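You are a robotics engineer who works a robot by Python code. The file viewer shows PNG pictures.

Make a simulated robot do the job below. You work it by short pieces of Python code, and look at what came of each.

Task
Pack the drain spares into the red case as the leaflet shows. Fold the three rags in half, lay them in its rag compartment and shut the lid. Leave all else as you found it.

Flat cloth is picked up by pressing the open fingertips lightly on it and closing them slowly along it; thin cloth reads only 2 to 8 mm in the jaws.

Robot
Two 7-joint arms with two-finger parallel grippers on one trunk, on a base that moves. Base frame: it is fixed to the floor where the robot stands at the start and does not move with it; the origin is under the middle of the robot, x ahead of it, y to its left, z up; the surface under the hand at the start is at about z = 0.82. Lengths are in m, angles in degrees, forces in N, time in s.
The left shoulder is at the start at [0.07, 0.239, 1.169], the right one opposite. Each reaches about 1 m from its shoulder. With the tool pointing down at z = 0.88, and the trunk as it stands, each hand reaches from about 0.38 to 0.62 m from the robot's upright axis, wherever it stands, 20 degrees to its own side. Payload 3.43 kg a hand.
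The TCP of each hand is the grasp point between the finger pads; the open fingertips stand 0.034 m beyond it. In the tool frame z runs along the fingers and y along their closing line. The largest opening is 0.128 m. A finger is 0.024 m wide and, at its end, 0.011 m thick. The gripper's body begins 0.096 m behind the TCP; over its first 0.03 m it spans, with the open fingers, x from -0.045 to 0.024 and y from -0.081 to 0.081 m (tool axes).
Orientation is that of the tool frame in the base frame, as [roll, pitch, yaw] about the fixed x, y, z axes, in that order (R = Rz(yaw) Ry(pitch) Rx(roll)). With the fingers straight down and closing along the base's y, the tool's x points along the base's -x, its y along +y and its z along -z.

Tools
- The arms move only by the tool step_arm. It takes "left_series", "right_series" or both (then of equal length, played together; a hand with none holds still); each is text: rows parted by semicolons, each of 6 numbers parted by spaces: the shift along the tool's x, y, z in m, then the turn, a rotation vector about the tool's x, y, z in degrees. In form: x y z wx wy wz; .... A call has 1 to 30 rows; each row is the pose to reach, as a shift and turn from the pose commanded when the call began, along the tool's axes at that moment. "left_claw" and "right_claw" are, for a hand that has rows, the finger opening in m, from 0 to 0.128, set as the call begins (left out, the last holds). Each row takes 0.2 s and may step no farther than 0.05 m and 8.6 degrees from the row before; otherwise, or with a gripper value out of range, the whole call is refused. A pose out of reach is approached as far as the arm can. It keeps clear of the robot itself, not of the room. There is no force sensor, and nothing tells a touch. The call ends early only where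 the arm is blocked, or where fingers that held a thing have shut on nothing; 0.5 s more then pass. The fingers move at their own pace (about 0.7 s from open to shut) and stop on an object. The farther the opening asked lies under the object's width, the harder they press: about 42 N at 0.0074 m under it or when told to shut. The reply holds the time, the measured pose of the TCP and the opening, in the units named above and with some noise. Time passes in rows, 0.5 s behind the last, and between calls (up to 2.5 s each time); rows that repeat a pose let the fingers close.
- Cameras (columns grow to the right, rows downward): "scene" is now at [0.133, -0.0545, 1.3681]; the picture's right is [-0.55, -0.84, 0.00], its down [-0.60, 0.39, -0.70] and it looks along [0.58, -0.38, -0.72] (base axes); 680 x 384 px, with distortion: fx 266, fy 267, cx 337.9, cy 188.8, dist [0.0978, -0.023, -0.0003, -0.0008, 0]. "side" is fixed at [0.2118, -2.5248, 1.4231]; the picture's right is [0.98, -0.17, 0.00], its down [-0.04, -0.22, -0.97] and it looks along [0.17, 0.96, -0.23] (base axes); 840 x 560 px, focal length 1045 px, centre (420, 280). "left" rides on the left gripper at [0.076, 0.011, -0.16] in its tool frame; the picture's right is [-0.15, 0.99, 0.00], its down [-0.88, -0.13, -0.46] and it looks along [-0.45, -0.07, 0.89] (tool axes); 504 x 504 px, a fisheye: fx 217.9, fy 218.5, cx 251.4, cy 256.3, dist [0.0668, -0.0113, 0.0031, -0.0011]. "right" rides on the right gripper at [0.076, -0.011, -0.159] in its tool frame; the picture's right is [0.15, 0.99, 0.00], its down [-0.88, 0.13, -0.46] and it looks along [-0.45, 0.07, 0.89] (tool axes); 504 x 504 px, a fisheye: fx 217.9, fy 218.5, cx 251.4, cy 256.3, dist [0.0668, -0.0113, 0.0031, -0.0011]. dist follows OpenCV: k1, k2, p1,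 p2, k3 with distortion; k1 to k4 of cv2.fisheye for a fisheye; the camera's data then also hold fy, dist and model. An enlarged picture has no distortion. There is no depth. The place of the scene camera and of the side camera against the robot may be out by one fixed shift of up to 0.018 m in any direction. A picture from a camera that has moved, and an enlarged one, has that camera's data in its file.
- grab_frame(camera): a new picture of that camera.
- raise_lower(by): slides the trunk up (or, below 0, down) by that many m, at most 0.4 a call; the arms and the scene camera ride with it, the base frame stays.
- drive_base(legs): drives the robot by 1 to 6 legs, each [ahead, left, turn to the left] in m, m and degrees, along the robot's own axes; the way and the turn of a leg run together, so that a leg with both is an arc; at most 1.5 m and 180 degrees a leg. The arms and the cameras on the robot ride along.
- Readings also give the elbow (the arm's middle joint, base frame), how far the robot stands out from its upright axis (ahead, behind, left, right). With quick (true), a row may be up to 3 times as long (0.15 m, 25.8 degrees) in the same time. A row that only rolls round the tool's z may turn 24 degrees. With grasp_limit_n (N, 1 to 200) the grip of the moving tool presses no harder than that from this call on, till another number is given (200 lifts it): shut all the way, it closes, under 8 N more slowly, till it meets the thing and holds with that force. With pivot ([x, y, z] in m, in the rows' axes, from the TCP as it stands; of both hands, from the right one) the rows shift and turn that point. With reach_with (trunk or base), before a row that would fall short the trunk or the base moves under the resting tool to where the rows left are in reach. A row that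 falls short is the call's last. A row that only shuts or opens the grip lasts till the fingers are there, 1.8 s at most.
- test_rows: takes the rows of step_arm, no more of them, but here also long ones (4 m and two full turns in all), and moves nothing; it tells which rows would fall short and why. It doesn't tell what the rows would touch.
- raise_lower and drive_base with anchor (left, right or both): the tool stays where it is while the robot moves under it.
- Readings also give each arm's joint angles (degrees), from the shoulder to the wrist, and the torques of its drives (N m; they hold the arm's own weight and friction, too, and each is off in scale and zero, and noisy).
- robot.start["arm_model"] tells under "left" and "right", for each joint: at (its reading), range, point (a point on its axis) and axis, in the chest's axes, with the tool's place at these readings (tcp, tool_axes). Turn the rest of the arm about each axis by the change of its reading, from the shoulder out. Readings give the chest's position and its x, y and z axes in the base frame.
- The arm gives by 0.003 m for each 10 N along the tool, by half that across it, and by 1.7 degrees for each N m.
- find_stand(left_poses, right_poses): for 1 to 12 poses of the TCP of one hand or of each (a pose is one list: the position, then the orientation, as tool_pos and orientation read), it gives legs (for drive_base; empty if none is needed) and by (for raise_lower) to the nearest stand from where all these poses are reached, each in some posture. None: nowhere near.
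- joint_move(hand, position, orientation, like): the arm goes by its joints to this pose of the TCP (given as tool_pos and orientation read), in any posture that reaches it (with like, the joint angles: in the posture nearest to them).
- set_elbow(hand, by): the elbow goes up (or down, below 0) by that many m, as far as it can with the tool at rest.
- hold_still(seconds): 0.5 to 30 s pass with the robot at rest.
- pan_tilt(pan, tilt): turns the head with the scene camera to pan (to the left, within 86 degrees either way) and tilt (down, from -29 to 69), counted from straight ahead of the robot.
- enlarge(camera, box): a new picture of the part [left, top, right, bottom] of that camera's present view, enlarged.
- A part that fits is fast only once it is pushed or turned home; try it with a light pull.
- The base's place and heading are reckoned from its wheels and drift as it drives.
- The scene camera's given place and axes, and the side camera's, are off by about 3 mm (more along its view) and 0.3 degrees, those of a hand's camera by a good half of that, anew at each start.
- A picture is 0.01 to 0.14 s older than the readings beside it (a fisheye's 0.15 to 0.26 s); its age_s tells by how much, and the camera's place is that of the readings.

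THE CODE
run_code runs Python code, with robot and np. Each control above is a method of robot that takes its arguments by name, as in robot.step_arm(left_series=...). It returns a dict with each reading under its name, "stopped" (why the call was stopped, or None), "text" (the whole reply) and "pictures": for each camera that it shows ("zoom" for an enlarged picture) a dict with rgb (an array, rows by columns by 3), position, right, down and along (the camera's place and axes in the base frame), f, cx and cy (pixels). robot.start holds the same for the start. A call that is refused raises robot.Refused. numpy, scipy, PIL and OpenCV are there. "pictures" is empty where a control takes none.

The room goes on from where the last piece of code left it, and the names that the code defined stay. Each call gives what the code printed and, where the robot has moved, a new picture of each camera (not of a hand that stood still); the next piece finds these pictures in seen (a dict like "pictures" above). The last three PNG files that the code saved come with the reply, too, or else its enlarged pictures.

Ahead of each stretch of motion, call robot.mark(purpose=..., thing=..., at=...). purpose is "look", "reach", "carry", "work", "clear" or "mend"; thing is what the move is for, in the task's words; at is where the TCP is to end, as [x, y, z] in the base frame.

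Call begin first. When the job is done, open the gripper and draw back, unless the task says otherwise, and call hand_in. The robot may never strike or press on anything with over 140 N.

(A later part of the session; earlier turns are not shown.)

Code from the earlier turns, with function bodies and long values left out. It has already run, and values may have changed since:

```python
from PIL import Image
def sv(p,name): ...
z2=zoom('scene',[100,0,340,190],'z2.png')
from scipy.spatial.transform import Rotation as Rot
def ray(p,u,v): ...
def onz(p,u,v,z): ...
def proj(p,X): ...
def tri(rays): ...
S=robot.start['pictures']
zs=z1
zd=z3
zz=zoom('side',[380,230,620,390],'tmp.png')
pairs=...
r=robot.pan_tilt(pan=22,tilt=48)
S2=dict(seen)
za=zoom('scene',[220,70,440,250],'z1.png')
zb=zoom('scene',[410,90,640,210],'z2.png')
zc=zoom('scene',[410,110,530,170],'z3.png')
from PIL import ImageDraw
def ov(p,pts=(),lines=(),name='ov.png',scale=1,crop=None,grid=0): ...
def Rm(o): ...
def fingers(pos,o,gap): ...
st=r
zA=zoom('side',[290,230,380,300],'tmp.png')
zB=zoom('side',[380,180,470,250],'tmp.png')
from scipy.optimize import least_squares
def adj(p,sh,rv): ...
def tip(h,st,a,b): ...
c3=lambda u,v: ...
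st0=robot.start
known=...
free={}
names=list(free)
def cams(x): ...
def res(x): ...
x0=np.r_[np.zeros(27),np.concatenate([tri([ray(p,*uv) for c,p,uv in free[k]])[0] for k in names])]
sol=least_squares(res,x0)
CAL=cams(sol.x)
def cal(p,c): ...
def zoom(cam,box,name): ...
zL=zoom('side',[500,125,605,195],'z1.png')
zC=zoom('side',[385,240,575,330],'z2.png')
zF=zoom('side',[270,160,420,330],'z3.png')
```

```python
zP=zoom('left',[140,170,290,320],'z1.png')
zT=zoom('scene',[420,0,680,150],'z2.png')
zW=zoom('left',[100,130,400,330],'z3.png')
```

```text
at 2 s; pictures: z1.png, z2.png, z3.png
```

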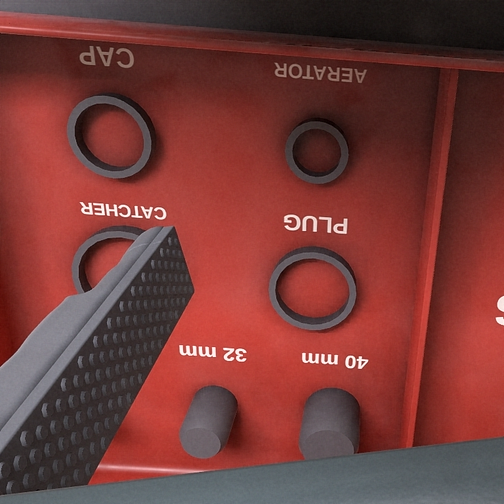

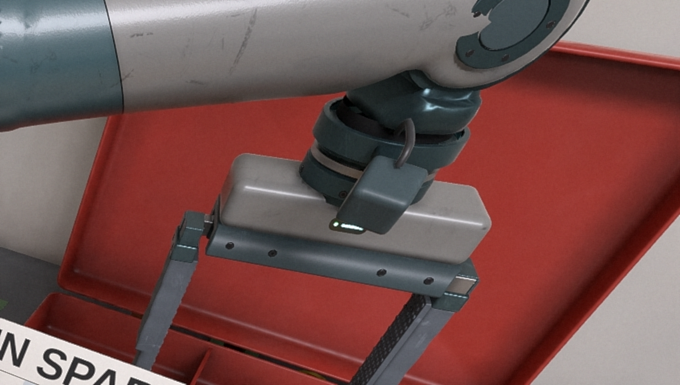

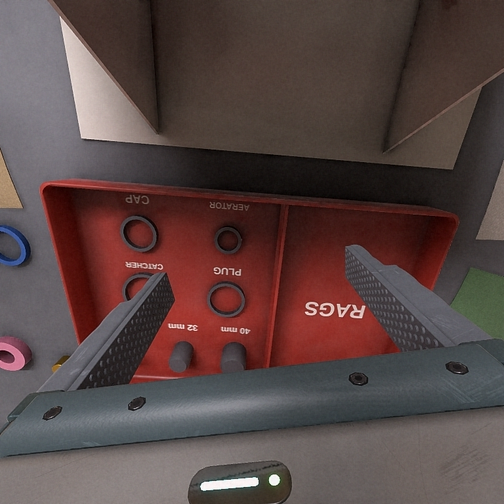

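```python
zsC=cal(zs,'scene'); zaC=cal(za,'scene'); zbC=cal(zb,'scene'); zcC=cal(zc,'scene'); zzC=cal(zz,'side'); zdC=cal(zd,'side')
SL=cal(S['left'],'left'); SR=cal(S['right'],'right'); SS=cal(S['scene'],'scene'); SS2=cal(S2['scene'],'scene'); SD=cal(S['side'],'side')
zK=cal(z2,'scene')
T=lambda *a: tri([ray(p,*uv) for p,uv in a])
print('case front right top',T((zC,(38,312)),(zW,(39,180))))
print('case front left top',T((zC,(92,139)),(zW,(461,212))))
print('case back right top',T((zC,(641,317)),(zbC,(587,259))))
print('case back left top',T((zC,(602,143)),(zbC,(57,86))))
print('case front right bottom',onz(zC,40,417,.82),onz(zC,640,422,.82))
print('lid bottom right inner',T((zC,(648,313)),(zbC,(592,251))))
print('lid top right',T((zL,(433,268)),(zK,(474,23))))
print('lid top left',T((zL,(332,111)),(SL,(375,440))))
print('divider back',T((zC,(608,217)),(zbC,(249,156))), 'front',T((zC,(80,213)),(zW,(284,205))))
print('peg40',T((zC,(500,246)),(zP,(330,443))),T((zC,(500,246)),(zbC,(289,214))))
print('peg32',T((zC,(505,280)),(zP,(202,443))),T((zC,(505,280)),(zK,(434,299))))
print('peg3',T((zC,(508,315)),(zK,(487,287))))
print('plugseat',T((zC,(327,305)),(zP,(312,289))),'aerseat',T((zC,(170,306)),(zP,(317,151))))
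print('leaflet top left',T((zF,(513,41)),(SS2,(370,115))),T((zF,(513,41)),(SS,(35,203))))
print('leaflet bottom right',onz(zF,243,497,.82),onz(SS,367,283,.82),onz(SS2,327,248,.82),onz(SS,129,376,.82))
print('leaflet top right',T((SS,(340,138)),(SR,(450,404))))
print('stand',onz(zF,523,504,.82),onz(zF,570,368,.82),onz(zW,81,138,.82),onz(zW,455,168,.82))
print('yellow',onz(zC,735,340,.828),T((zC,(735,340)),(zbC,(372,190))))
print('green',T((zC,(745,290)),(zcC,(515,185))))
print('orange',onz(zcC,295,108,.835))
print('white rag',[onz(zaC,*q,.821) for q in ((269,146),(147,253),(297,343))],onz(SL,473,229,.821),onz(SL,399,214,.821))
print('green rag',[onz(zaC,*q,.821) for q in ((388,58),(291,125),(512,109))],onz(SL,395,233,.821))
print('tan rag',[onz(SR,*q,.821) for q in ((191,121),(353,181))],[onz(zsC,*q,.821) for q in ((165,236),(532,344),(378,182))],onz(SS,400,259,.821))
print('table',onz(SS,410,96,.82),onz(SS,560,220,.82),onz(zaC,385,25,.82),onz(zaC,128,270,.82))
print('aerator',T((zC,(597,412)),(zsC,(88,94))),'plug',onz(zzC,174,465,.82),T((zzC,(174,413)),(SL,(19,222))))
```

```text
case front right top (array([ 0.5437, -0.31  ,  0.8745]), [0.0012, 0.0012])
case front left top (array([0.6383, 0.1142, 0.874 ]), [0.0001, 0.0001])
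case back right top (array([ 0.835 , -0.3763,  0.876 ]), [0.0018, 0.0018])
case back left top (array([0.9313, 0.0511, 0.8732]), [0.0004, 0.0004])
case front right bottom [ 0.5432 -0.3085  0.82  ] [ 0.8355 -0.3732  0.82  ]
lid bottom right inner (array([ 0.839 , -0.3777,  0.8796]), [0.0033, 0.0033])
lid top right (array([ 0.8787, -0.3849,  1.1707]), [0.0016, 0.0016])
lid top left (array([0.9724, 0.0541, 1.1313]), [0.0384, 0.0384])
divider back (array([ 0.8861, -0.1282,  0.8702]), [0.0011, 0.0011]) front (array([ 0.6034, -0.0692,  0.8706]), [0.0015, 0.0015])
peg40 (array([ 0.8158, -0.1623,  0.8633]), [0.0004, 0.0004]) (array([ 0.8177, -0.163 ,  0.8661]), [0.0029, 0.0029])
peg32 (array([ 0.8008, -0.2395,  0.8643]), [0.0017, 0.0017]) (array([ 0.7995, -0.2371,  0.862 ]), [0.0009, 0.0009])
peg3 (array([ 0.782 , -0.3139,  0.8627]), [0.0005, 0.0005])
plugseat (array([ 0.7224, -0.1582,  0.8343]), [0.0005, 0.0005]) aerseat (array([ 0.6408, -0.1397,  0.8332]), [0.0013, 0.0013])
leaflet top left (array([0.5591, 0.1409, 1.0837]), [0.0004, 0.0004]) (array([0.5589, 0.1421, 1.0829]), [0.0003, 0.0003])
leaflet bottom right [ 0.3217 -0.2213  0.82  ] [ 0.3171 -0.2391  0.82  ] [0.416  0.1739 0.82  ] [0.4126 0.1748 0.82  ]
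leaflet top right (array([ 0.4666, -0.2691,  1.0833]), [0.0013, 0.0013])
stand [ 0.5079 -0.2755  0.82  ] [0.6013 0.1409 0.82  ] [ 0.5094 -0.2815  0.82  ] [0.6008 0.1346 0.82  ]
yellow [ 0.9217 -0.2503  0.828 ] (array([ 0.9255, -0.2472,  0.8315]), [0.0052, 0.0052])
green (array([ 0.9522, -0.1681,  0.8346]), [0.0002, 0.0002])
orange [ 0.9807 -0.0547  0.835 ]
white rag [array([0.7402, 0.4189, 0.821 ]), array([0.4929, 0.46  , 0.821 ]), array([0.4432, 0.2281, 0.821 ])] [0.7423 0.424  0.821 ] [0.6886 0.1754 0.821 ]
green rag [array([1.0427, 0.3398, 0.821 ]), array([0.7995, 0.4117, 0.821 ]), array([0.9679, 0.1022, 0.821 ])] [0.7279 0.1709 0.821 ]
tan rag [array([ 0.2746, -0.5776,  0.821 ]), array([ 0.3192, -0.3342,  0.821 ])] [array([ 0.5643, -0.3794,  0.821 ]), array([ 0.2725, -0.5756,  0.821 ]), array([ 0.5038, -0.6249,  0.821 ])] [ 0.3204 -0.3343  0.821 ]
table [ 0.8651 -0.8839  0.82  ] [ 0.1954 -0.7321  0.82  ] [1.1571 0.3874 0.82  ] [0.4616 0.4657 0.82  ]
aerator (array([ 0.7976, -0.4295,  0.8417]), [0.0001, 0.0001]) plug [ 0.5585 -0.6611  0.82  ] (array([ 0.5602, -0.6442,  0.8439]), [0.0014, 0.0014])
at 2 s; pictures: none, as the robot has not moved
```

```python
AM=robot.start['arm_model']
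def Rz(a): return Rot.from_euler('z',a,degrees=True).as_matrix()
def Ry(a): return Rot.from_euler('y',a,degrees=True).as_matrix()
def Rx(a): return Rot.from_euler('x',a,degrees=True).as_matrix()
CF={'o':np.array([0.5437,-0.310,0]),'yaw':-12.6}
def C2B(p): return CF['o']+np.array(p,float)@Rz(CF['yaw']).T
def B2C(p): return (np.array(p,float)-CF['o'])@Rz(CF['yaw'])
def rod(a,t):
    K=np.array([[0,-a[2],a[1]],[a[2],0,-a[0]],[-a[1],a[0],0]]); return np.eye(3)+np.sin(t)*K+(1-np.cos(t))*K@K
MD={h:dict(at=np.array(m['at']),rg=np.array(m['range']),pt=np.array(m['point']),ax=np.array(m['axis'])/np.linalg.norm(m['axis'],axis=1)[:,None],tcp=np.array(m['tcp']),R=Rot.from_matrix(np.array(m['tool_axes']).T).as_matrix()) for h,m in AM.items()}
def fk(h,q,ch):
    m=MD[h]; R=ch[1].copy(); t=np.array(ch[0],float); P=[];A=[]
    for i in range(7):
        P.append(R@m['pt'][i]+t); A.append(R@m['ax'][i])
        Ri=rod(m['ax'][i],np.radians(q[i]-m['at'][i])); t=t+R@(m['pt'][i]-Ri@m['pt'][i]); R=R@Ri
    return R@m['tcp']+t,R@m['R'],np.array(P),np.array(A)
def chest(st): return (np.array(st['chest position']),np.array(st['chest axes']).T)
def ik(h,p,R,q0,ch,it=60,pull=0.0,elbow=None):
    m=MD[h]; q=np.array(q0,float)
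    for k in range(it):
        t,Rt,P,A=fk(h,q,ch)
        e=np.r_[p-t,0.3*Rot.from_matrix(R@Rt.T).as_rotvec()]
        if np.linalg.norm(e)<1e-4 and (pull==0 or k>15): break
        J=np.vstack([np.cross(A,t-P).T,0.3*A.T])
        Jp=J.T@np.linalg.inv(J@J.T+1e-4*np.eye(6)); dq=Jp@e
        if pull and k<it-10:
            mid=m['rg'].mean(1); hr=(m['rg'][:,1]-m['rg'][:,0])/2; g=-((q-mid)/hr)**5*pull
            dq+=(np.eye(7)-Jp@J)@g
        dq*=min(1,0.3/max(abs(dq).max(),1e-9))
        q=np.clip(q+np.degrees(dq),m['rg'][:,0],m['rg'][:,1])
    t,Rt,P,A=fk(h,q,ch)
    return q,np.linalg.norm(np.r_[p-t,0.3*Rot.from_matrix(R@Rt.T).as_rotvec()])
for h in ('left','right'):
    t,R,P,A=fk(h,st[h+'_joint angles'],chest(st)); print(t,st[h+'_tool_pos'],P[3],st[h+'_elbow'],np.linalg.norm(P[5]-t),np.linalg.norm(P[3]-P[1]),np.linalg.norm(P[5]-P[3]))
for k,X in dict(backR=[0.835,-0.3763,0.876],backL=[0.9313,0.0511,0.8732],frontL=[0.6383,0.1142,0.874],lidTR=[0.8787,-0.3849,1.1707],div=[0.8861,-0.1282,0.87],p40=[0.8158,-0.1623,0.8633],p32=[0.8,-0.238,0.863],p3=[0.782,-0.3139,0.8627],plugS=[0.7224,-0.1582,0.834],aerS=[0.6408,-0.1397,0.833],lfTL=[0.559,0.1415,1.083],lfTR=[0.4666,-0.2691,1.083],lfBR=[.3171,-.2391,.82],robot=[0,0,0],tb=[0.8651,-0.8839,.82],tb2=[1.1571,0.3874,.82]).items(): print(k,B2C(X))
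def onplane(p,u,v,X0,n):
    o,d=ray(p,u,v); return o+d*((X0-o)@n)/(d@n)
vB=Rz(CF['yaw'])[:,1]
def onv(p,u,v,vv): return B2C(onplane(p,u,v,C2B([0,vv,0]),vB))
print('lid right face',onv(zL,433,268,0),onv(zL,614,287,0),onv(zC,648,313,0),onv(zC,748,324,0),onv(zC,688,0,0),onv(zC,803,0,0))
print('tab',[onv(zL,*q,.1875) for q in ((428,192),(447,194),(438,133),(456,135))],[onv(zL,*q,.2475) for q in ((418,110),(410,165))])
print('wall: table back edge',[B2C(onz(SD,*q,.82)) for q in ((630,391),(565,243))])
print('chest',[B2C(onplane(SD,*q,np.array([0,-.15,0]),np.array([0,1,0])))@Rz(CF['yaw']).T+CF['o'] for q in ((205,230),(118,120),(160,240),(130,400))])
```

```text
[ 0.6262 -0.1009  1.0231] [0.63, -0.1032, 1.0209] [0.4963 0.2078 1.2142] [0.496, 0.208, 1.215] 0.2359081942679377 0.4297146633380113 0.33810933272925486
[ 0.378  -0.4767  0.9775] [0.3811, -0.4789, 0.9749] [ 0.1014 -0.6678  1.1765] [0.101, -0.668, 1.177] 0.2360083408687213 0.42962006655940427 0.3381461702974202
backR [ 0.2987 -0.0012  0.876 ]
backL [0.2995 0.437  0.8732]
frontL [-0.0002  0.4346  0.874 ]
lidTR [ 0.3433 -0.      1.1707]
div [0.2945 0.2521 0.87  ]
p40 [0.2333 0.2035 0.8633]
p32 [0.2344 0.1262 0.863 ]
p3 [0.2334 0.0482 0.8627]
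plugS [0.1413 0.1871 0.834 ]
aerS [0.0576 0.1874 0.833 ]
lfTL [-0.0836  0.444   1.083 ]
lfTR [-0.0842  0.0231  1.083 ]
lfBR [-0.2366  0.0198  0.82  ]
robot [-0.5982  0.1839  0.    ]
tb [ 0.4389 -0.49    0.82  ]
tb2 [0.4465 0.8144 0.82  ]
lid right face [0.3429 0.     1.1692] [0.3907 0.     1.1643] [ 0.3012 -0.      0.8763] [ 0.3506 -0.      0.8711] [0.3174 0.     1.0333] [ 0.3731 -0.      1.0335]
tab [array([0.356 , 0.1875, 1.1702]), array([0.3614, 0.1875, 1.1696]), array([0.3584, 0.1875, 1.1871]), array([0.3636, 0.1875, 1.1865])] [array([0.3573, 0.2475, 1.1881]), array([0.3553, 0.2475, 1.172 ])]
wall: table back edge [array([ 0.4448, -0.4888,  0.82  ]), array([0.4516, 0.8659, 0.82  ])]
chest [array([ 0.1375, -0.15  ,  0.9991]), array([-0.036 , -0.15  ,  1.2478]), array([ 0.0376, -0.15  ,  0.9797]), array([-0.0514, -0.15  ,  0.607 ])]
at 2 s; pictures: none, as the robot has not moved
```

```python
from scipy.spatial.transform import Slerp
HG=np.array([0.3005,0,0.8765])
def lidR(th):  # columns: radial, along hinge(v), normal (towards lid top)
    c,s=np.cos(np.radians(th)),np.sin(np.radians(th))
    return np.array([-c,0,s]),np.array([s,0,c])
def box(c,ax,h): return (np.array(c,float),np.array(ax,float),np.array(h,float))
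def aabb(lo,hi): lo=np.array(lo,float);hi=np.array(hi,float); return box((lo+hi)/2,np.eye(3),(hi-lo)/2)
def env(th):
    rad,nrm=lidR(th); v=np.array([0,1.,0]); A=[rad,v,nrm]; E={}
    L=lambda r,vv,n:HG+rad*r+v*vv+nrm*n
    E['lidtop']=box(L(.15,.2175,.048),A,[.15,.2175,.002]); E['lidR']=box(L(.15,.002,.025),A,[.15,.002,.025]); E['lidL']=box(L(.15,.433,.025),A,[.15,.002,.025])
    E['lidF']=box(L(.298,.2175,.025),A,[.002,.2175,.025]); E['lidB']=box(L(.002,.2175,.025),A,[.002,.2175,.025]); E['tab']=box(L(.309,.2175,.016),A,[.009,.03,.003])
    E['wF']=aabb([0,0,.82],[.004,.435,.875]);E['wB']=aabb([.295,0,.82],[.299,.435,.875]);E['wR']=aabb([0,0,.82],[.299,.004,.875]);E['wL']=aabb([0,.431,.82],[.299,.435,.875]);E['div']=aabb([0,.25,.82],[.299,.254,.871])
    E['wall']=aabb([.455,-2,0],[.6,2,2]); E['table']=aabb([-.248,-.49,.73],[.45,.87,.82])
    a=np.array([-.237,0,.82]);b=np.array([-.084,0,1.083]);d=(b-a)/np.linalg.norm(b-a)
    E['leaf']=box((a+b)/2+[0,.233,0],[d,v,np.cross(d,v)],[np.linalg.norm(b-a)/2,.213,.003])
    a=np.array([-.05,0,.82]);b=np.array([-.115,0,1.02]);d=(b-a)/np.linalg.norm(b-a);n=np.cross(d,v)
    E['supp']=box((a+b)/2+[0,.233,0]+n*0.02*np.sign(-n[0]),[d,v,n],[.105,.13,.02])
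    return E
def sd(B,P):
    q=np.abs((P-B[0])@B[1].T)-B[2]; return np.linalg.norm(np.maximum(q,0),axis=1)+np.minimum(q.max(1),0)
def boxpts(x,y,z,n=(3,7,3)): return np.array([[a,b,c] for a in np.linspace(*x,n[0]) for b in np.linspace(*y,n[1]) for c in np.linspace(*z,n[2])])
def handpts(h,gap):
    s=1 if h=='left' else -1; out={}
    f=np.vstack([boxpts((-.012,.012),(gap/2,gap/2+.011),(-.005,.034),(4,2,8)),boxpts((-.012,.012),(gap/2,gap/2+.016),(-.096,-.005),(3,2,14))])
    out['fing']=(np.vstack([f,f*[1,-1,1]]),0)
    out['body']=(boxpts((-.045,.026),(-.083,.083),(-.155,-.096),(8,17,5)),0)
    out['cam']=(np.array([[.08,s*.012,-.175]]),.028)
    out['wrist']=(np.array([[0,0,-.19],[0,0,-.236]]),.052)
    return out
def clear(h,t,R,gap,E,P=None,skip=()):
    G={k:(t+v@R.T,r) for k,(v,r) in handpts(h,gap).items()}
    if P is not None:
        G['fore']=(np.linspace(P[3],P[5],14),.055); G['upper']=(np.linspace(P[1],P[3],14),.062)
    out=[]
    for k,(X,r) in G.items():
        Xc=B2C(X)
        for e,B in E.items():
            if (k,e) in skip or e in skip: continue
            out.append((round(float(sd(B,Xc).min()-r),4),k,e))
    return sorted(out)
RD=np.diag([-1.,1,-1])
def down(yaw=0,tilt=0,side=0): return Rz(CF['yaw'])@Ry(-tilt)@Rx(side)@Rz(yaw)@RD   # tilt>0: fingers lean to +u
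def lidpose(th,rho=.21,vv=.44,skew=0,n=.025):
    rad,nrm=lidR(th); z=np.array([0,-1.,0]); R=np.c_[rad,np.cross(z,rad),z]@Rx(skew)
    return C2B(HG+rad*rho+nrm*n+[0,vv,0]),Rz(CF['yaw'])@R
def standch(u,v,z,yaw=0): 
    R=Rz(CF['yaw']+yaw); return (C2B([u,v,z])+R@[.004,-.003,0],R)
def follow(h,q,poses,ch,gap=.06,E=None,n=8,skip=(),pull=.05,verbose=True):
    t,R,P,A=fk(h,q,ch)
    for j,(p1,R1) in enumerate(poses):
        sl=Slerp([0,1],Rot.from_matrix([R,R1])); worst=[]
        for s in np.linspace(0,1,n+1)[1:]:
            q,e=ik(h,t+(p1-t)*s,sl(s).as_matrix(),q,ch,it=30,pull=pull)
        t,R=p1,R1; tt,RR,P,A=fk(h,q,ch)
        EE=E[j] if isinstance(E,list) else E
        if verbose: print(h,np.round(B2C(p1),3),'err %.3f'%e,np.round(q).astype(int),'elb',np.round(B2C(P[3]),2),clear(h,tt,RR,gap,EE,P,skip)[:2] if EE else '')
    return q
ch=standch(-.36,.22,1.27)
ths=[98,75,45,15]
print('left')
qL=follow('left',st['left_joint angles'],[(C2B([.2,.45,1.12]),down())]+[lidpose(98,vv=.52)]+[lidpose(t) for t in ths],ch,.056,[env(98)]*2+[env(t) for t in ths],skip=[('fing','lidtop'),('fing','lidL')])
print('right')
sk=[('fing','table')]
qR=follow('right',st['right_joint angles'],[(C2B([.3,0,1.05]),down()),(C2B([.371,.344,1.0]),down(0,10)),(C2B([.371,.344,.857]),down(0,10)),(C2B([.356,.14,.857]),down()),(C2B([.367,.228,.857]),down())],ch,.08,env(15),skip=sk)
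for yw in (0,45,-45,90):
  print('yaw',yw)
  q=follow('right',qR,[(C2B(x),down(yw)) for x in ([.233,.048,.862],[.233,.126,.862],[.233,.204,.862],[.058,.187,.866],[.058,.075,.866],[.141,.075,.866],[-.162,-.39,.857])],ch,.06,env(98),skip=sk)
```

```text
left
left [0.2  0.45 1.12] err 0.000 [105  45 -97 110 101 -90  64] elb [0.03 0.74 1.35] [(0.1061, 'body', 'lidF'), (0.1061, 'body', 'lidL')]
left [0.354 0.52  1.081] err 0.000 [ 58  38 -43  44 145 -94  97] elb [0.02 0.71 1.11] [(0.0147, 'body', 'wall'), (0.0456, 'fore', 'wall')]
left [0.354 0.44  1.081] err 0.000 [ 49  28 -20  57 124 -91 109] elb [0.02 0.65 1.04] [(0.0147, 'body', 'wall'), (0.0456, 'fore', 'wall')]
left [0.27  0.44  1.086] err 0.000 [ 35  32 -10  81 123 -87  97] elb [-0.05  0.68  0.99] [(0.0741, 'fing', 'lidF'), (0.0928, 'upper', 'leaf')]
left [0.17  0.44  1.043] err 0.000 [ 17  33  -1  98 122 -85  68] elb [-0.15  0.69  0.94] [(0.0534, 'upper', 'table'), (0.0604, 'fore', 'table')]
left [0.104 0.44  0.955] err 0.000 [  4  32   1  99 121 -86  28] elb [-0.23  0.68  0.91] [(0.0267, 'upper', 'table'), (0.0337, 'fore', 'table')]
right
right [0.3  0.   1.05] err 0.000 [  91   37  -89   90  -89   91 -127] elb [ 0.07 -0.25  1.28] [(0.0815, 'fing', 'lidtop'), (0.0891, 'fing', 'lidR')]
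right [0.371 0.344 1.   ] err 0.000 [  90   -8  -98   51  -93   78 -120] elb [0.13 0.07 1.27] [(0.0564, 'body', 'wall'), (0.065, 'wrist', 'wall')]
right [0.371 0.344 0.857] err 0.000 [  77  -12  -99   40 -102   70 -124] elb [0.11 0.1  1.17] [(0.027, 'body', 'lidB'), (0.027, 'body', 'lidtop')]
right [0.356 0.14  0.857] err 0.000 [  78   14  -98   63  -95   75 -130] elb [ 0.12 -0.09  1.18] [(0.0306, 'fing', 'lidB'), (0.0306, 'fing', 'lidtop')]
right [0.367 0.228 0.857] err 0.000 [  77    1  -97   49  -95   76 -131] elb [0.13 0.   1.18] [(0.033, 'fore', 'wall'), (0.036, 'wrist', 'wall')]
yaw 0
right [0.233 0.048 0.862] err 0.000 [  79   34 -101   98 -102   75 -114] elb [ 0.07 -0.23  1.19] [(-0.002, 'fing', 'wR'), (0.0337, 'body', 'lidR')]
right [0.233 0.126 0.862] err 0.000 [  78   25 -100   95 -102   76 -108] elb [ 0.1  -0.17  1.19] [(0.05, 'fing', 'wB'), (0.0515, 'body', 'lidR')]
right [0.233 0.204 0.862] err 0.000 [  79   15 -101   89 -101   76 -104] elb [ 0.12 -0.1   1.19] [(0.0, 'fing', 'div'), (0.05, 'fing', 'wB')]
right [0.058 0.187 0.866] err 0.000 [  77   20 -105  121 -111   80  -75] elb [ 0.11 -0.14  1.17] [(0.017, 'fing', 'div'), (0.042, 'fing', 'wF')]
right [0.058 0.075 0.866] err 0.000 [  76   37 -105  129 -114   79  -85] elb [ 0.06 -0.25  1.18] [(0.025, 'fing', 'wR'), (0.042, 'fing', 'wF')]
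right [0.141 0.075 0.866] err 0.000 [  77   36 -101  115 -108   78  -98] elb [ 0.07 -0.24  1.18] [(0.025, 'fing', 'wR'), (0.087, 'body', 'wR')]
right [-0.162 -0.39   0.857] err 0.000 [  42  110  -94  123 -107   40 -160] elb [-0.37 -0.43  1.36] [(0.133, 'body', 'table'), (0.175, 'wrist', 'table')]
yaw 45
right [0.233 0.048 0.862] err 0.000 [  81   34 -104   98 -100   72 -158] elb [ 0.08 -0.23  1.21] [(0.003, 'fing', 'wR'), (0.0039, 'body', 'lidR')]
right [0.233 0.126 0.862] err 0.000 [  81   25 -105   95 -100   73 -152] elb [ 0.11 -0.17  1.2 ] [(0.021, 'fing', 'wB'), (0.0266, 'fing', 'lidB')]
right [0.233 0.204 0.862] err 0.000 [  81   15 -104   89  -98   73 -149] elb [ 0.13 -0.1   1.2 ] [(0.005, 'fing', 'div'), (0.021, 'fing', 'wB')]
right [0.058 0.187 0.866] err 0.000 [  80   20 -109  121 -110   77 -119] elb [ 0.12 -0.13  1.19] [(0.013, 'fing', 'wF'), (0.022, 'fing', 'div')]
right [0.058 0.075 0.866] err 0.000 [  79   37 -109  129 -113   76 -129] elb [ 0.06 -0.25  1.19] [(0.013, 'fing', 'wF'), (0.03, 'fing', 'wR')]
right [0.141 0.075 0.866] err 0.000 [  81   35 -106  115 -106   74 -142] elb [ 0.07 -0.24  1.2 ] [(0.03, 'fing', 'wR'), (0.087, 'body', 'wR')]
right [-0.162 -0.39   0.857] err 0.000 [ -25  118  -55  123 -135   10 -163] elb [-0.2  -0.41  1.43] [(0.133, 'body', 'table'), (0.175, 'wrist', 'table')]
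yaw -45
right [0.233 0.048 0.862] err 0.000 [  77   34  -99   98 -103   76  -69] elb [ 0.07 -0.24  1.19] [(0.003, 'fing', 'wR'), (0.021, 'fing', 'wB')]
right [0.233 0.126 0.862] err 0.000 [  78   25  -99   95 -102   77  -63] elb [ 0.1  -0.17  1.18] [(0.021, 'fing', 'wB'), (0.0266, 'fing', 'lidB')]
right [0.233 0.204 0.862] err 0.000 [  78   16 -100   89 -101   77  -59] elb [ 0.12 -0.1   1.18] [(0.005, 'fing', 'div'), (0.021, 'fing', 'wB')]
right [0.058 0.187 0.866] err 0.000 [  77   20 -105  121 -111   80  -31] elb [ 0.11 -0.14  1.17] [(0.013, 'fing', 'wF'), (0.022, 'fing', 'div')]
right [0.058 0.075 0.866] err 0.000 [  75   37 -104  129 -114   80  -40] elb [ 0.06 -0.26  1.17] [(0.013, 'fing', 'wF'), (0.03, 'fing', 'wR')]
right [0.141 0.075 0.866] err 0.000 [  76   36 -100  115 -108   79  -53] elb [ 0.06 -0.25  1.18] [(0.03, 'fing', 'wR'), (0.087, 'body', 'wR')]
right [-0.162 -0.39   0.857] err 0.000 [  45  110  -97  123 -107   42 -115] elb [-0.38 -0.43  1.35] [(0.133, 'body', 'table'), (0.175, 'wrist', 'table')]
yaw 90
right [0.233 0.048 0.862] err 0.155 [  94   29 -124   98  -91   58 -172] elb [ 0.1  -0.2   1.28] [(0.0085, 'body', 'lidR'), (0.011, 'fing', 'wR')]
right [0.233 0.126 0.862] err 0.126 [  92   21 -121   95  -91   60 -172] elb [ 0.12 -0.14  1.27] [(0.0152, 'fing', 'wB'), (0.0209, 'fing', 'lidB')]
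right [0.233 0.204 0.862] err 0.109 [  89   12 -116   89  -91   63 -172] elb [ 0.13 -0.08  1.25] [(0.0148, 'fing', 'wB'), (0.0185, 'fing', 'div')]
right [0.058 0.187 0.866] err 0.000 [  90   15 -120  121 -107   65 -160] elb [ 0.13 -0.11  1.25] [(0.008, 'fing', 'wF'), (0.051, 'fing', 'div')]
right [0.058 0.075 0.866] err 0.000 [  90   32 -123  129 -112   64 -168] elb [ 0.09 -0.22  1.26] [(0.008, 'fing', 'wF'), (0.059, 'fing', 'wR')]
right [0.141 0.075 0.866] err 0.036 [ 106   19 -144  115  -96   40 -172] elb [ 0.11 -0.14  1.36] [(0.0536, 'fing', 'wR'), (0.0898, 'fing', 'wF')]
right [-0.162 -0.39   0.857] err 0.029 [ -32  121  -52  123 -164    7 -172] elb [-0.17 -0.4   1.43] [(0.1325, 'body', 'table'), (0.175, 'wrist', 'table')]
at 2 s; pictures: none, as the robot has not moved
```

```python
ST=dict(st); CMD={}
def upd(r):
    for k,v in r.items():
        if k not in ('pictures',): ST[k]=v
    if r.get('stopped'): print('STOPPED:',r['stopped'])
    return r
def cur(h): return np.array(ST[h+'_tool_pos'],float),Rm(ST[h+'_orientation'])
def show(*hs):
    for h in hs or ('left','right'):
        p,R=cur(h); print(h,'C',B2C(p),'ori',ST[h+'_orientation'],'gap',ST[h+'_finger_gap'],'q',np.round(ST[h+'_joint angles']).astype(int),'elb',np.round(B2C(ST[h+'_elbow']),3),'t',ST['time_s'])
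def dense(p0,R0,wps,blend=.03):
    # polyline with rounded corners; returns dense positions and rotations
    P=[np.array(p0,float)]+[np.array(w[0],float) for w in wps]; Rs=Rot.from_matrix([R0]+[w[1] for w in wps]); sl=Slerp(np.arange(len(P)),Rs)
    n=len(P)-1; L=[np.linalg.norm(P[i+1]-P[i]) for i in range(n)]
    ss=np.linspace(0,n,n*200+1); X=np.array([np.interp(ss,np.arange(n+1),[p[k] for p in P]) for k in range(3)]).T
    for i in range(1,n):
        b=wps[i-1][2] if len(wps[i-1])>2 else blend
        if b<=0 or L[i-1]<1e-6 or L[i]<1e-6: continue
        a=min(b/L[i-1],.5); c=min(b/L[i],.5); m=(ss>=i-a)&(ss<=i+c); s=ss[m]
        t=np.where(s<i,.5*(s-(i-a))/a,.5+.5*(s-i)/c)[:,None]
        A=P[i]+(P[i-1]-P[i])*a; Cc=P[i]+(P[i+1]-P[i])*c
        X[m]=(1-t)**2*A+2*t*(1-t)*P[i]+t**2*Cc
    return X,sl(ss)
def cost(X,Rs,v,w):
    d=np.linalg.norm(np.diff(X,axis=0),axis=1)/v; a=np.degrees((Rs[:-1].inv()*Rs[1:]).magnitude())/w
    return np.r_[0,np.cumsum(np.maximum(d,a)+1e-9)]
def profile(tot,n=None):
    # eased steps, none longer than 1
    for m in range(1,200) if n is None else [n]:
        s=np.ones(m)
        if m>=2: s[-1]=.45; s[0]=.6
        if m>=5: s[-1]=.3; s[-2]=.7
        if s.sum()>=tot or n is not None: break
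    return np.cumsum(s)/s.sum()
def sample(X,Rs,c,fr):
    i=np.interp(fr*c[-1],c,np.arange(len(c))); sl=Slerp(np.arange(len(c)),Rs)
    return [(np.array([np.interp(k,np.arange(len(c)),X[:,j]) for j in range(3)]),sl(min(k,len(c)-1)).as_matrix()) for k in i]
def plan(h,wps,v=.045,w=8,blend=.03,start=None,n=None):
    p0,R0=start or cur(h); X,Rs=dense(p0,R0,wps,blend); c=cost(X,Rs,v,w)
    return sample(X,Rs,c,profile(c[-1],n))
def rows(poses,p0,R0):
    return '; '.join(' '.join('%.5f'%x for x in np.r_[R0.T@(p-p0),Rot.from_matrix(R0.T@R).as_rotvec(degrees=True)]) for p,R in poses)
def play(left=None,right=None,lc=None,rc=None,cmd=False,test=False,**kw):
    PL={h:list(P) for h,P in (('left',left),('right',right)) if P}
    n=max(len(P) for P in PL.values())
    for P in PL.values(): P+= [P[-1]]*(n-len(P))
    base={h:(CMD[h] if cmd and h in CMD else cur(h)) for h in PL}
    if test: 
        print(robot.test_rows(**{h+'_series':rows(P[:30],*base[h]) for h,P in PL.items()})['text']); return
    for i in range(0,n,30):
        a={h+'_series':rows(P[i:i+30],*base[h]) for h,P in PL.items()}
        if i==0:
            if lc is not None: a['left_claw']=float(lc)
            if rc is not None: a['right_claw']=float(rc)
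        r=upd(robot.step_arm(**a,**kw))
        for h,P in PL.items(): base[h]=CMD[h]=P[min(i+30,n)-1]
        if r.get('stopped') or 'short' in r['text']:
            print(r['text']); break
    return r
def check(h,poses,gap,E,skip=(),ch=None,q=None):
    ch=ch or chest(ST); q=ST[h+'_joint angles'] if q is None else q; worst={}; em=0
    for j,(p,R) in enumerate(poses):
        q,e=ik(h,p,R,q,ch,it=30,pull=.03); em=max(em,e); t,Rt,P,A=fk(h,q,ch)
        for d,k,en in clear(h,p,R,gap,E[j] if isinstance(E,list) else E,P,skip)[:6]:
            if d<worst.get((k,en),(9,))[0]: worst[(k,en)]=(d,j)
    print(h,len(poses),'rows; ikerr %.3f'%em,'q',np.round(q).astype(int),'elb',np.round(B2C(P[3]),2),sorted([(v[0],k,v[1]) for k,v in worst.items()])[:4])
    return q
robot.mark(purpose='reach',thing='lid of the red case',at=list(map(float,lidpose(98)[0])))
r=upd(robot.raise_lower(by=0.10)); show()
Rl=Rz(-CF['yaw'])@lidpose(98,skew=0)[1]
PL=plan('left',[(np.array([.67,.12,1.15]),Slerp([0,1],Rot.from_matrix([cur('left')[1],Rl]))(.45).as_matrix()),(np.array([.63,.32,1.11]),Rl)],blend=.1)
check('left',PL,.128,env(98)); play(left=PL,test=True)
```

```text
left C [0.0392 0.2206 1.1201] ori [179.8, -0.1, -179.9] gap 0.128 q [ 96   0 -84  72  94 -97  73] elb [-0.16   0.496  1.314] t 3.5
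right C [-0.1205 -0.201   1.0747] ori [179.9, -0.2, 180.0] gap 0.128 q [  20   90  -12  130  -85   96 -140] elb [-0.354 -0.446  1.276] t 3.5
left 17 rows; ikerr 0.000 q [ 44  50 -32  71 146 -86 106] elb [-0.43  0.79  1.08] [(0.0399, ('fing', 'leaf'), 7), (0.1202, ('fing', 'supp'), 3), (0.1479, ('body', 'leaf'), 4), (0.1867, ('fore', 'leaf'), 0)]
every row is in reach
at 3 s; pictures: scene, right, left, side
```

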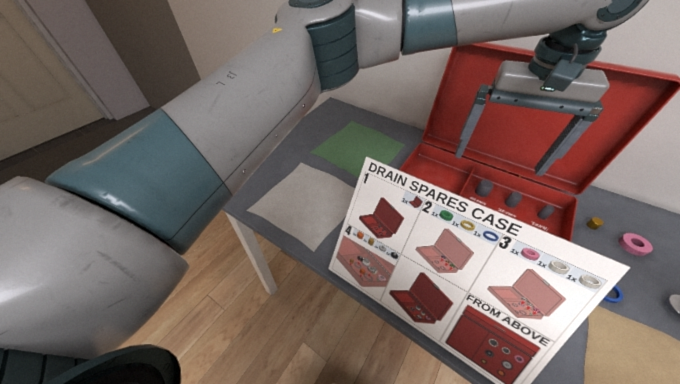

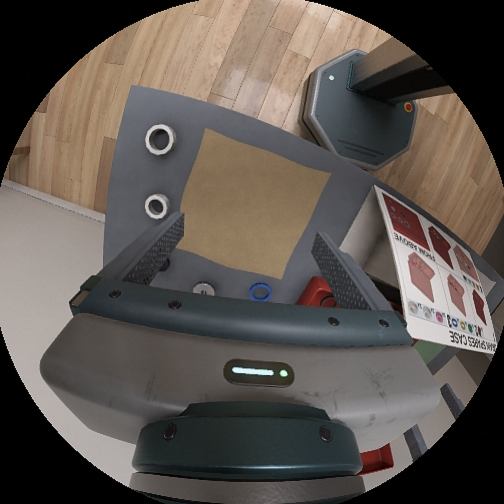

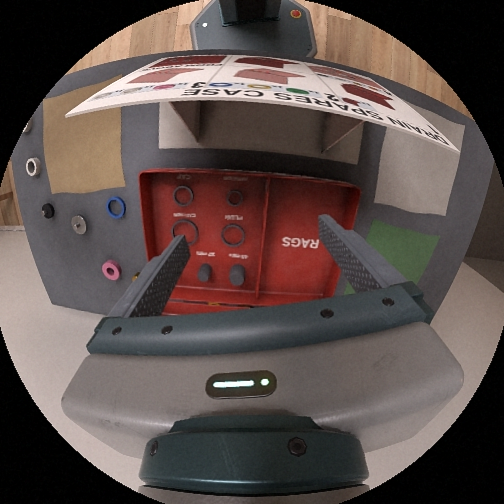

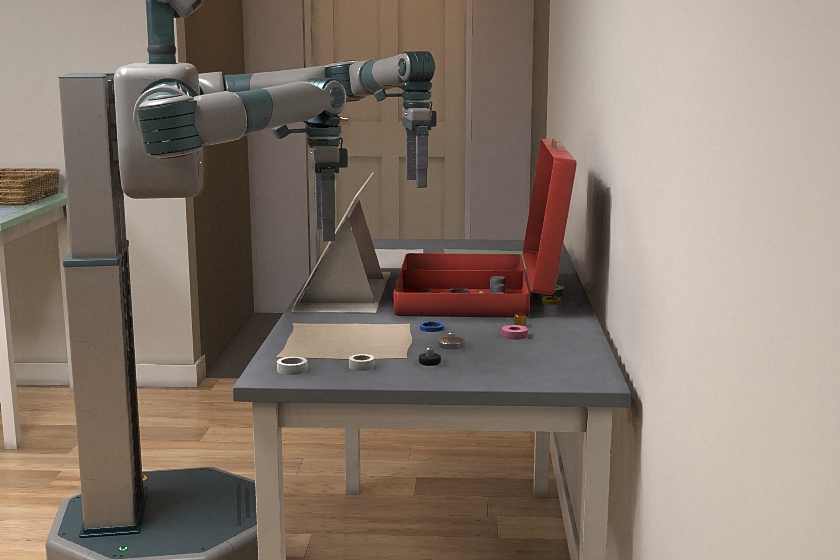

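```python
S3=dict(seen)
A1=zoom('left',[130,160,290,320],'z1.png')
A2=zoom('scene',[450,160,600,245],'z2.png')
A3=zoom('left',[30,170,150,290],'z3.png')
A4=zoom('scene',[230,105,430,260],'tmp.png')
A5=zoom('right',[125,110,345,320],'tmp.png')
PL=plan('left',[(np.array([.69,.12,1.16]),Slerp([0,1],Rot.from_matrix([cur('left')[1],Rl]))(.45).as_matrix()),(np.array([.63,.32,1.11]),Rl)],blend=.1)
check('left',PL,.128,env(98))
r=play(left=PL,lc=0.085); show()
sv(A1,'z1.png');sv(A2,'z2.png');sv(A3,'z3.png')
```

```text
left 17 rows; ikerr 0.000 q [ 44  49 -31  71 146 -86 106] elb [-0.43  0.79  1.08] [(0.0562, ('fing', 'leaf'), 7), (0.1315, ('fing', 'supp'), 3), (0.1567, ('body', 'leaf'), 0), (0.1872, ('fore', 'leaf'), 0)]
left C [-0.0544  0.6346  1.1108] ori [90.8, -82.0, -0.8] gap 0.0855 q [ 45  51 -34  72 149 -84 105] elb [-0.439  0.795  1.089] t 8.2
right C [-0.1212 -0.1992  1.0753] ori [180.0, -0.1, 180.0] gap 0.128 q [  20   90  -12  130  -85   96 -140] elb [-0.354 -0.446  1.277] t 8.2
at 8 s; pictures: scene, left, side, z1.png, z2.png, z3.png
```

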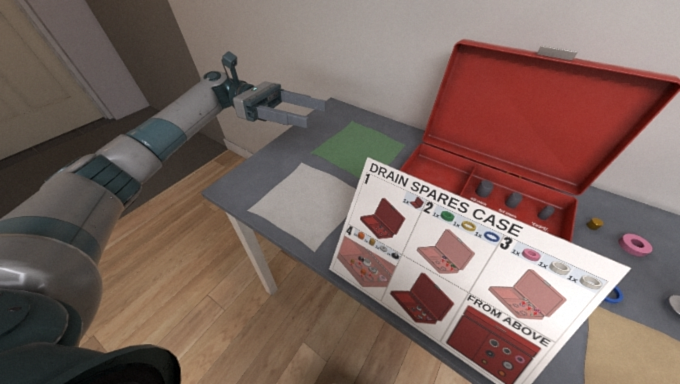

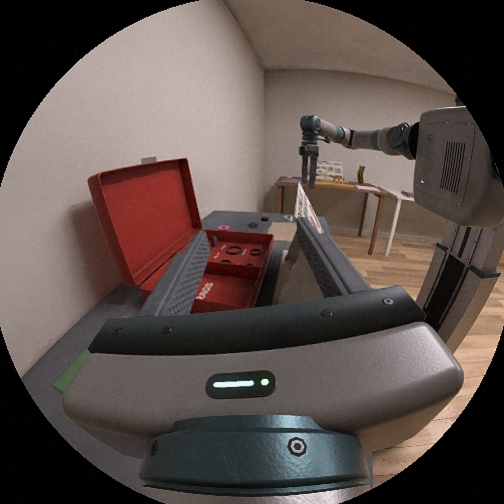

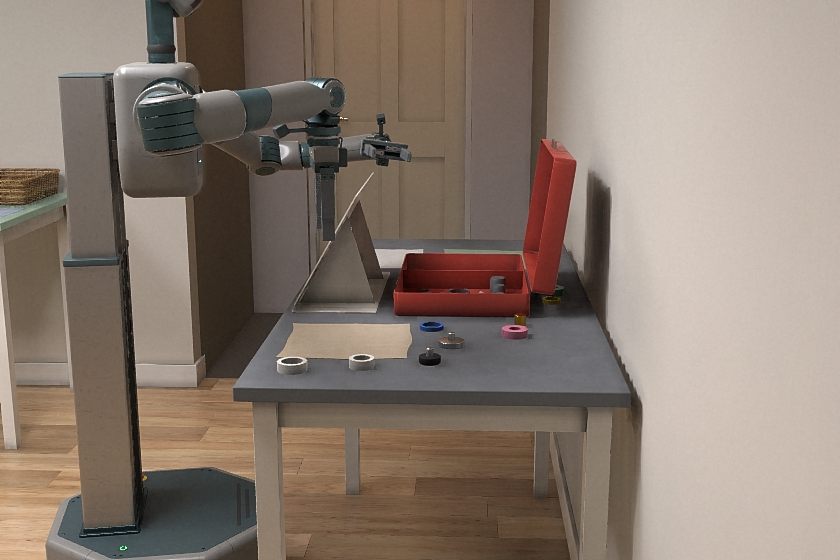

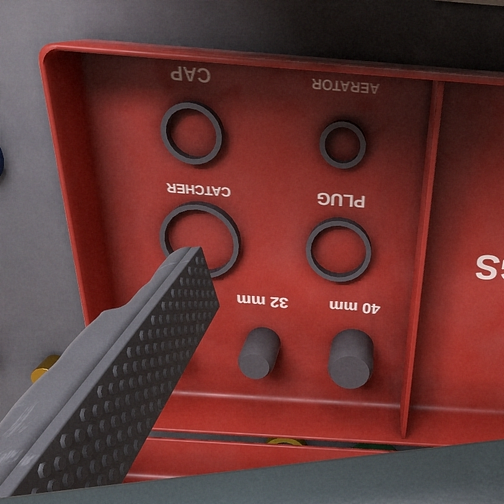

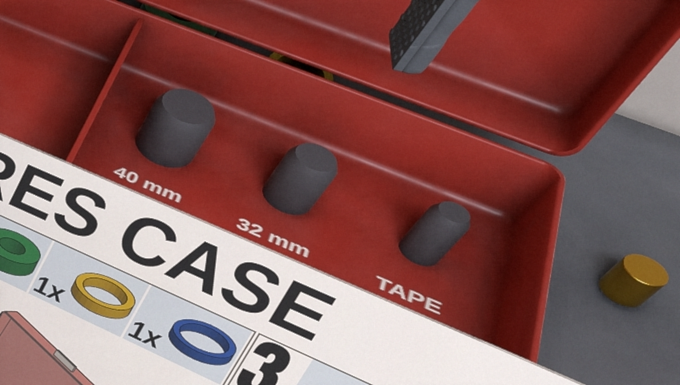

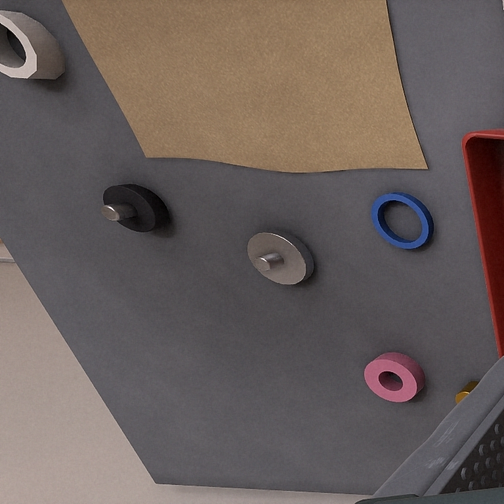

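```python
def leg_to(u,v,yaw=0):
    x,y,hd=ST['robot x, y, heading']; T=C2B([u,v,0]); d=Rz(-hd)@(T-[x,y,0]); dth=CF['yaw']+yaw-hd; th=np.radians(dth)
    V=np.eye(2) if abs(th)<1e-4 else np.array([[np.sin(th)/th,-(1-np.cos(th))/th],[(1-np.cos(th))/th,np.sin(th)/th]])
    a=np.linalg.solve(V,d[:2]); return [float(a[0]),float(a[1]),float(dth)]
S4=dict(seen)
lg=leg_to(-.36,.22); print(lg)
r=upd(robot.drive_base(legs=[lg])); CMD.clear(); print(r['text'])
r=upd(robot.pan_tilt(pan=0,tilt=52)); show()
```

```text
[0.24118982498207753, 0.009099489330201053, -12.799999999999999]
time_s: 10.9
left_tool_pos: [0.922, 0.16, 1.1109]
left_orientation: [90.7, -82.0, -13.0]
left_finger_gap: 0.0855
left_joint angles: [45.0, 51.2, -34.5, 72.0, 148.7, -84.5, 104.8]
left_joint torques: [17.3, 10.12, 6.28, 4.98, 0.81, -0.22, -0.13]
left_elbow: [0.641, 0.468, 1.089]
right_tool_pos: [0.5104, -0.5681, 1.0756]
right_orientation: [180.0, -0.1, 167.8]
right_finger_gap: 0.128
right_joint angles: [19.7, 90.5, -12.1, 129.9, -84.8, 95.5, -140.1]
right_joint torques: [6.7, 14.19, 4.58, 0.42, -0.11, 0.01, 0.4]
right_elbow: [0.196, -0.694, 1.278]
trunk travel left (down, up): [-0.75, 0.19]
robot x, y, heading: [0.2412, -0.0204, -12.4]
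stands out: [0.7, 0.3, 0.64, 0.74]
chest position: [0.2425, -0.0208, 1.2697]
chest axes: [[0.9771, -0.2128, -0.0025], [0.2128, 0.9771, 0.0001], [0.0024, -0.0006, 1.0]]
head pan, tilt: [21.9, 48.0]
left C [0.2672 0.541  1.1106] ori [90.8, -82.0, -13.1] gap 0.0855 q [ 45  51 -34  72 149 -84 105] elb [-0.075  0.78   1.089] t 12.2
right C [ 0.0243 -0.2592  1.0753] ori [180.0, -0.1, 167.8] gap 0.128 q [  20   90  -12  130  -85   96 -140] elb [-0.256 -0.451  1.277] t 12.2
at 12 s; pictures: scene, right, left, side
```

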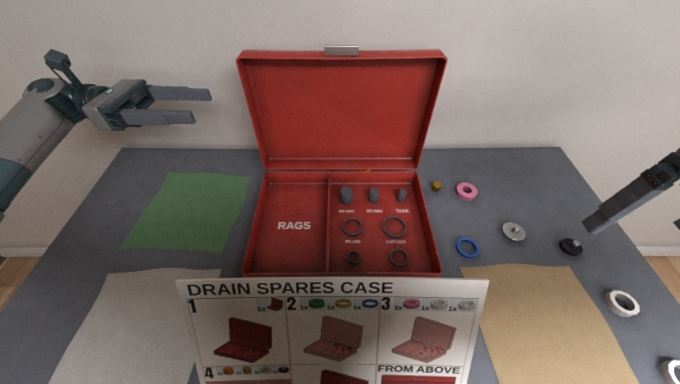

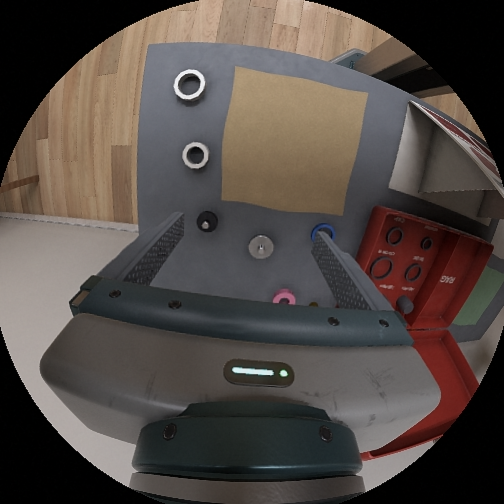

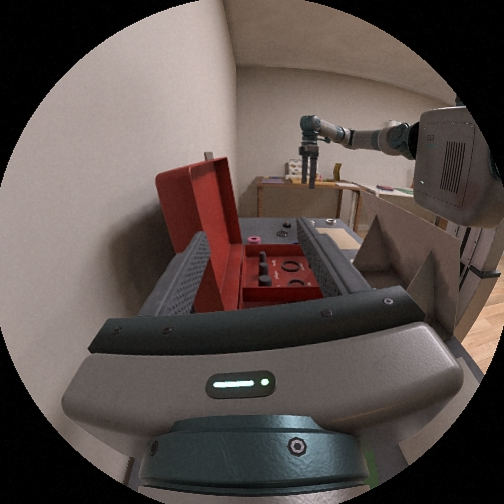

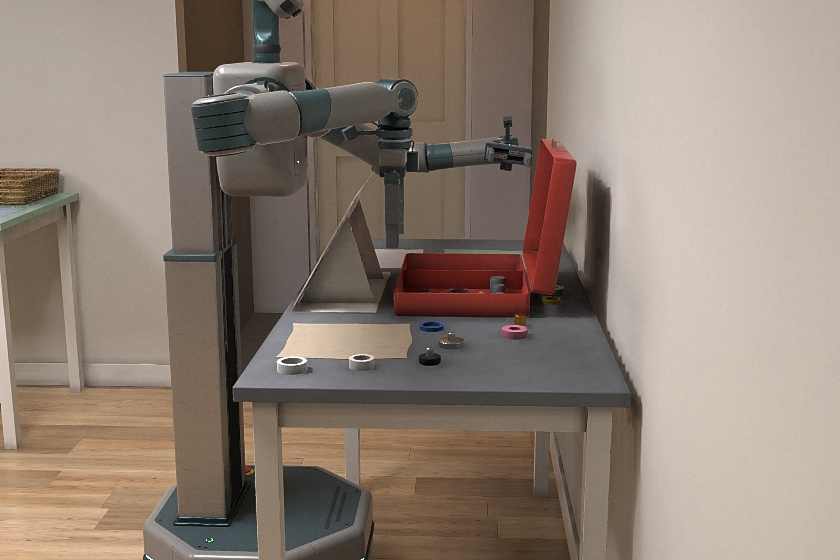

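```python
S5=dict(seen)
def circ(c,r,n=24): return [C2B([c[0]+r*np.cos(a),c[1]+r*np.sin(a),c[2]]) for a in np.linspace(0,2*np.pi,n+1)]
def model(th=98):
    rad,nrm=lidR(th); L=lambda r,v,n:C2B(HG+rad*r+np.array([0,v,0])+nrm*n)
    M=[[C2B(x) for x in ([0,0,.875],[.299,0,.875],[.299,.435,.875],[0,.435,.875],[0,0,.875])]]
    for n in (0,.05): M.append([L(0,0,n),L(.298,0,n),L(.298,.435,n),L(0,.435,n),L(0,0,n)])
    for v,rr in ((.048,.009),(.126,.013),(.204,.016)): M.append(circ([.2335,v,.863],rr))
    M.append([C2B(x) for x in ([-.248,-.49,.82],[.45,-.49,.82],[.45,.92,.82],[-.248,.92,.82])])
    return M
B1=zoom('scene',[210,30,490,290],'tmp.png'); ov(B1,lines=model(),name='o1.png',scale=1.6)
B2=zoom('left',[140,130,340,330],'tmp.png'); ov(B2,lines=model(),name='o2.png',scale=1.6)
B3=zoom('right',[345,195,455,330],'tmp.png'); ov(B3,lines=model(),name='o3.png',scale=1.6)
```

```text
at 12 s; pictures: o2.png, tmp.png, o3.png
```

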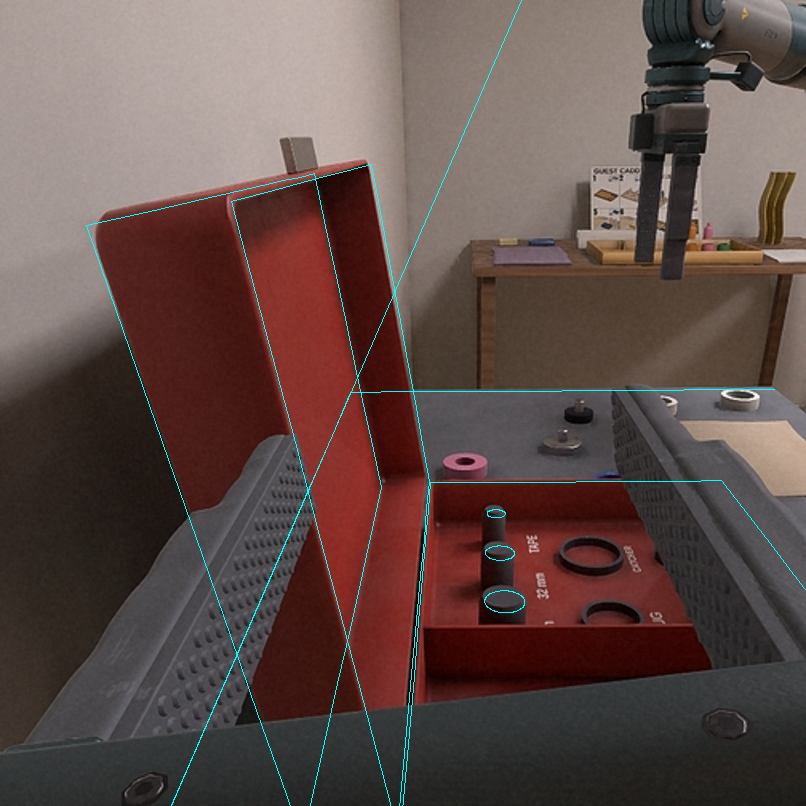

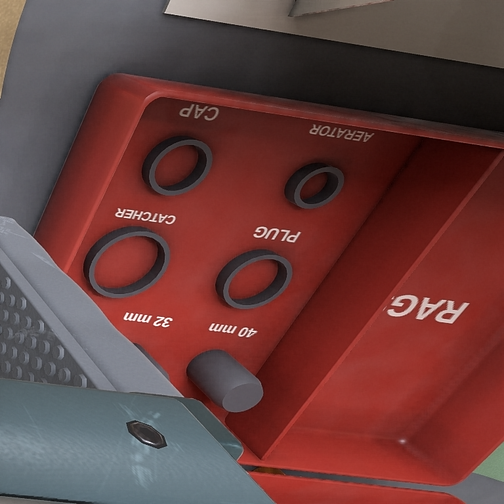

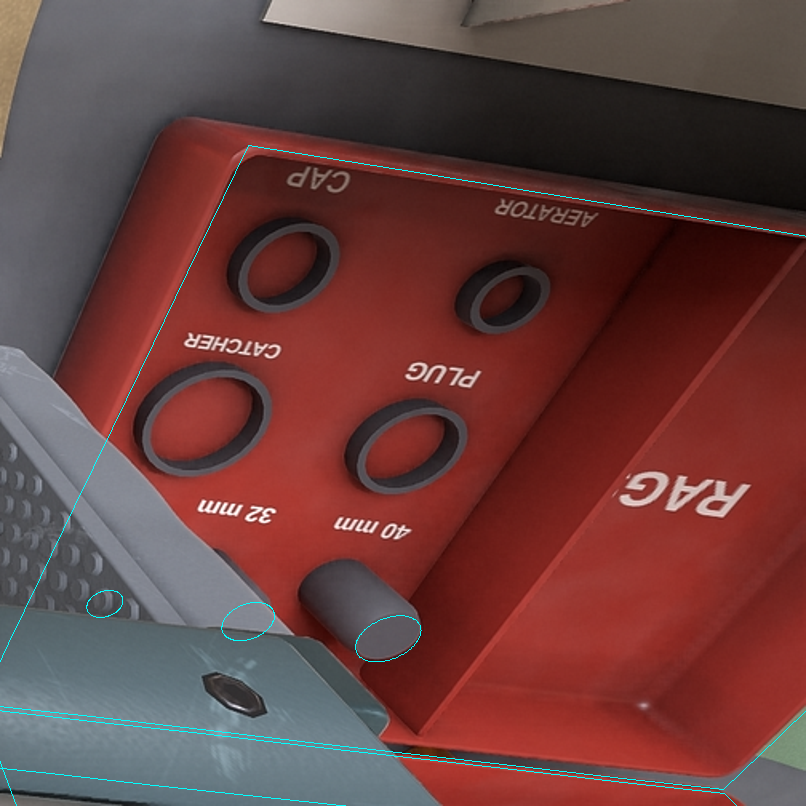

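```python
B4=zoom('right',[40,170,150,270],'tmp.png'); 
ov(B4,lines=[[C2B([u,-.8,0]),C2B([u,-3,0])] for u in (.45,.50)],name='o1.png',scale=1.5)
ov(SS,lines=[[C2B([u,-.8,0]),C2B([u,-3,0])] for u in (.45,.50)],name='o2.png',crop=(490,110,650,210),scale=5)
ov(B1,lines=model(),name='o3.png',scale=1.5)
```

```text
at 12 s; pictures: o1.png, o2.png, o3.png
```

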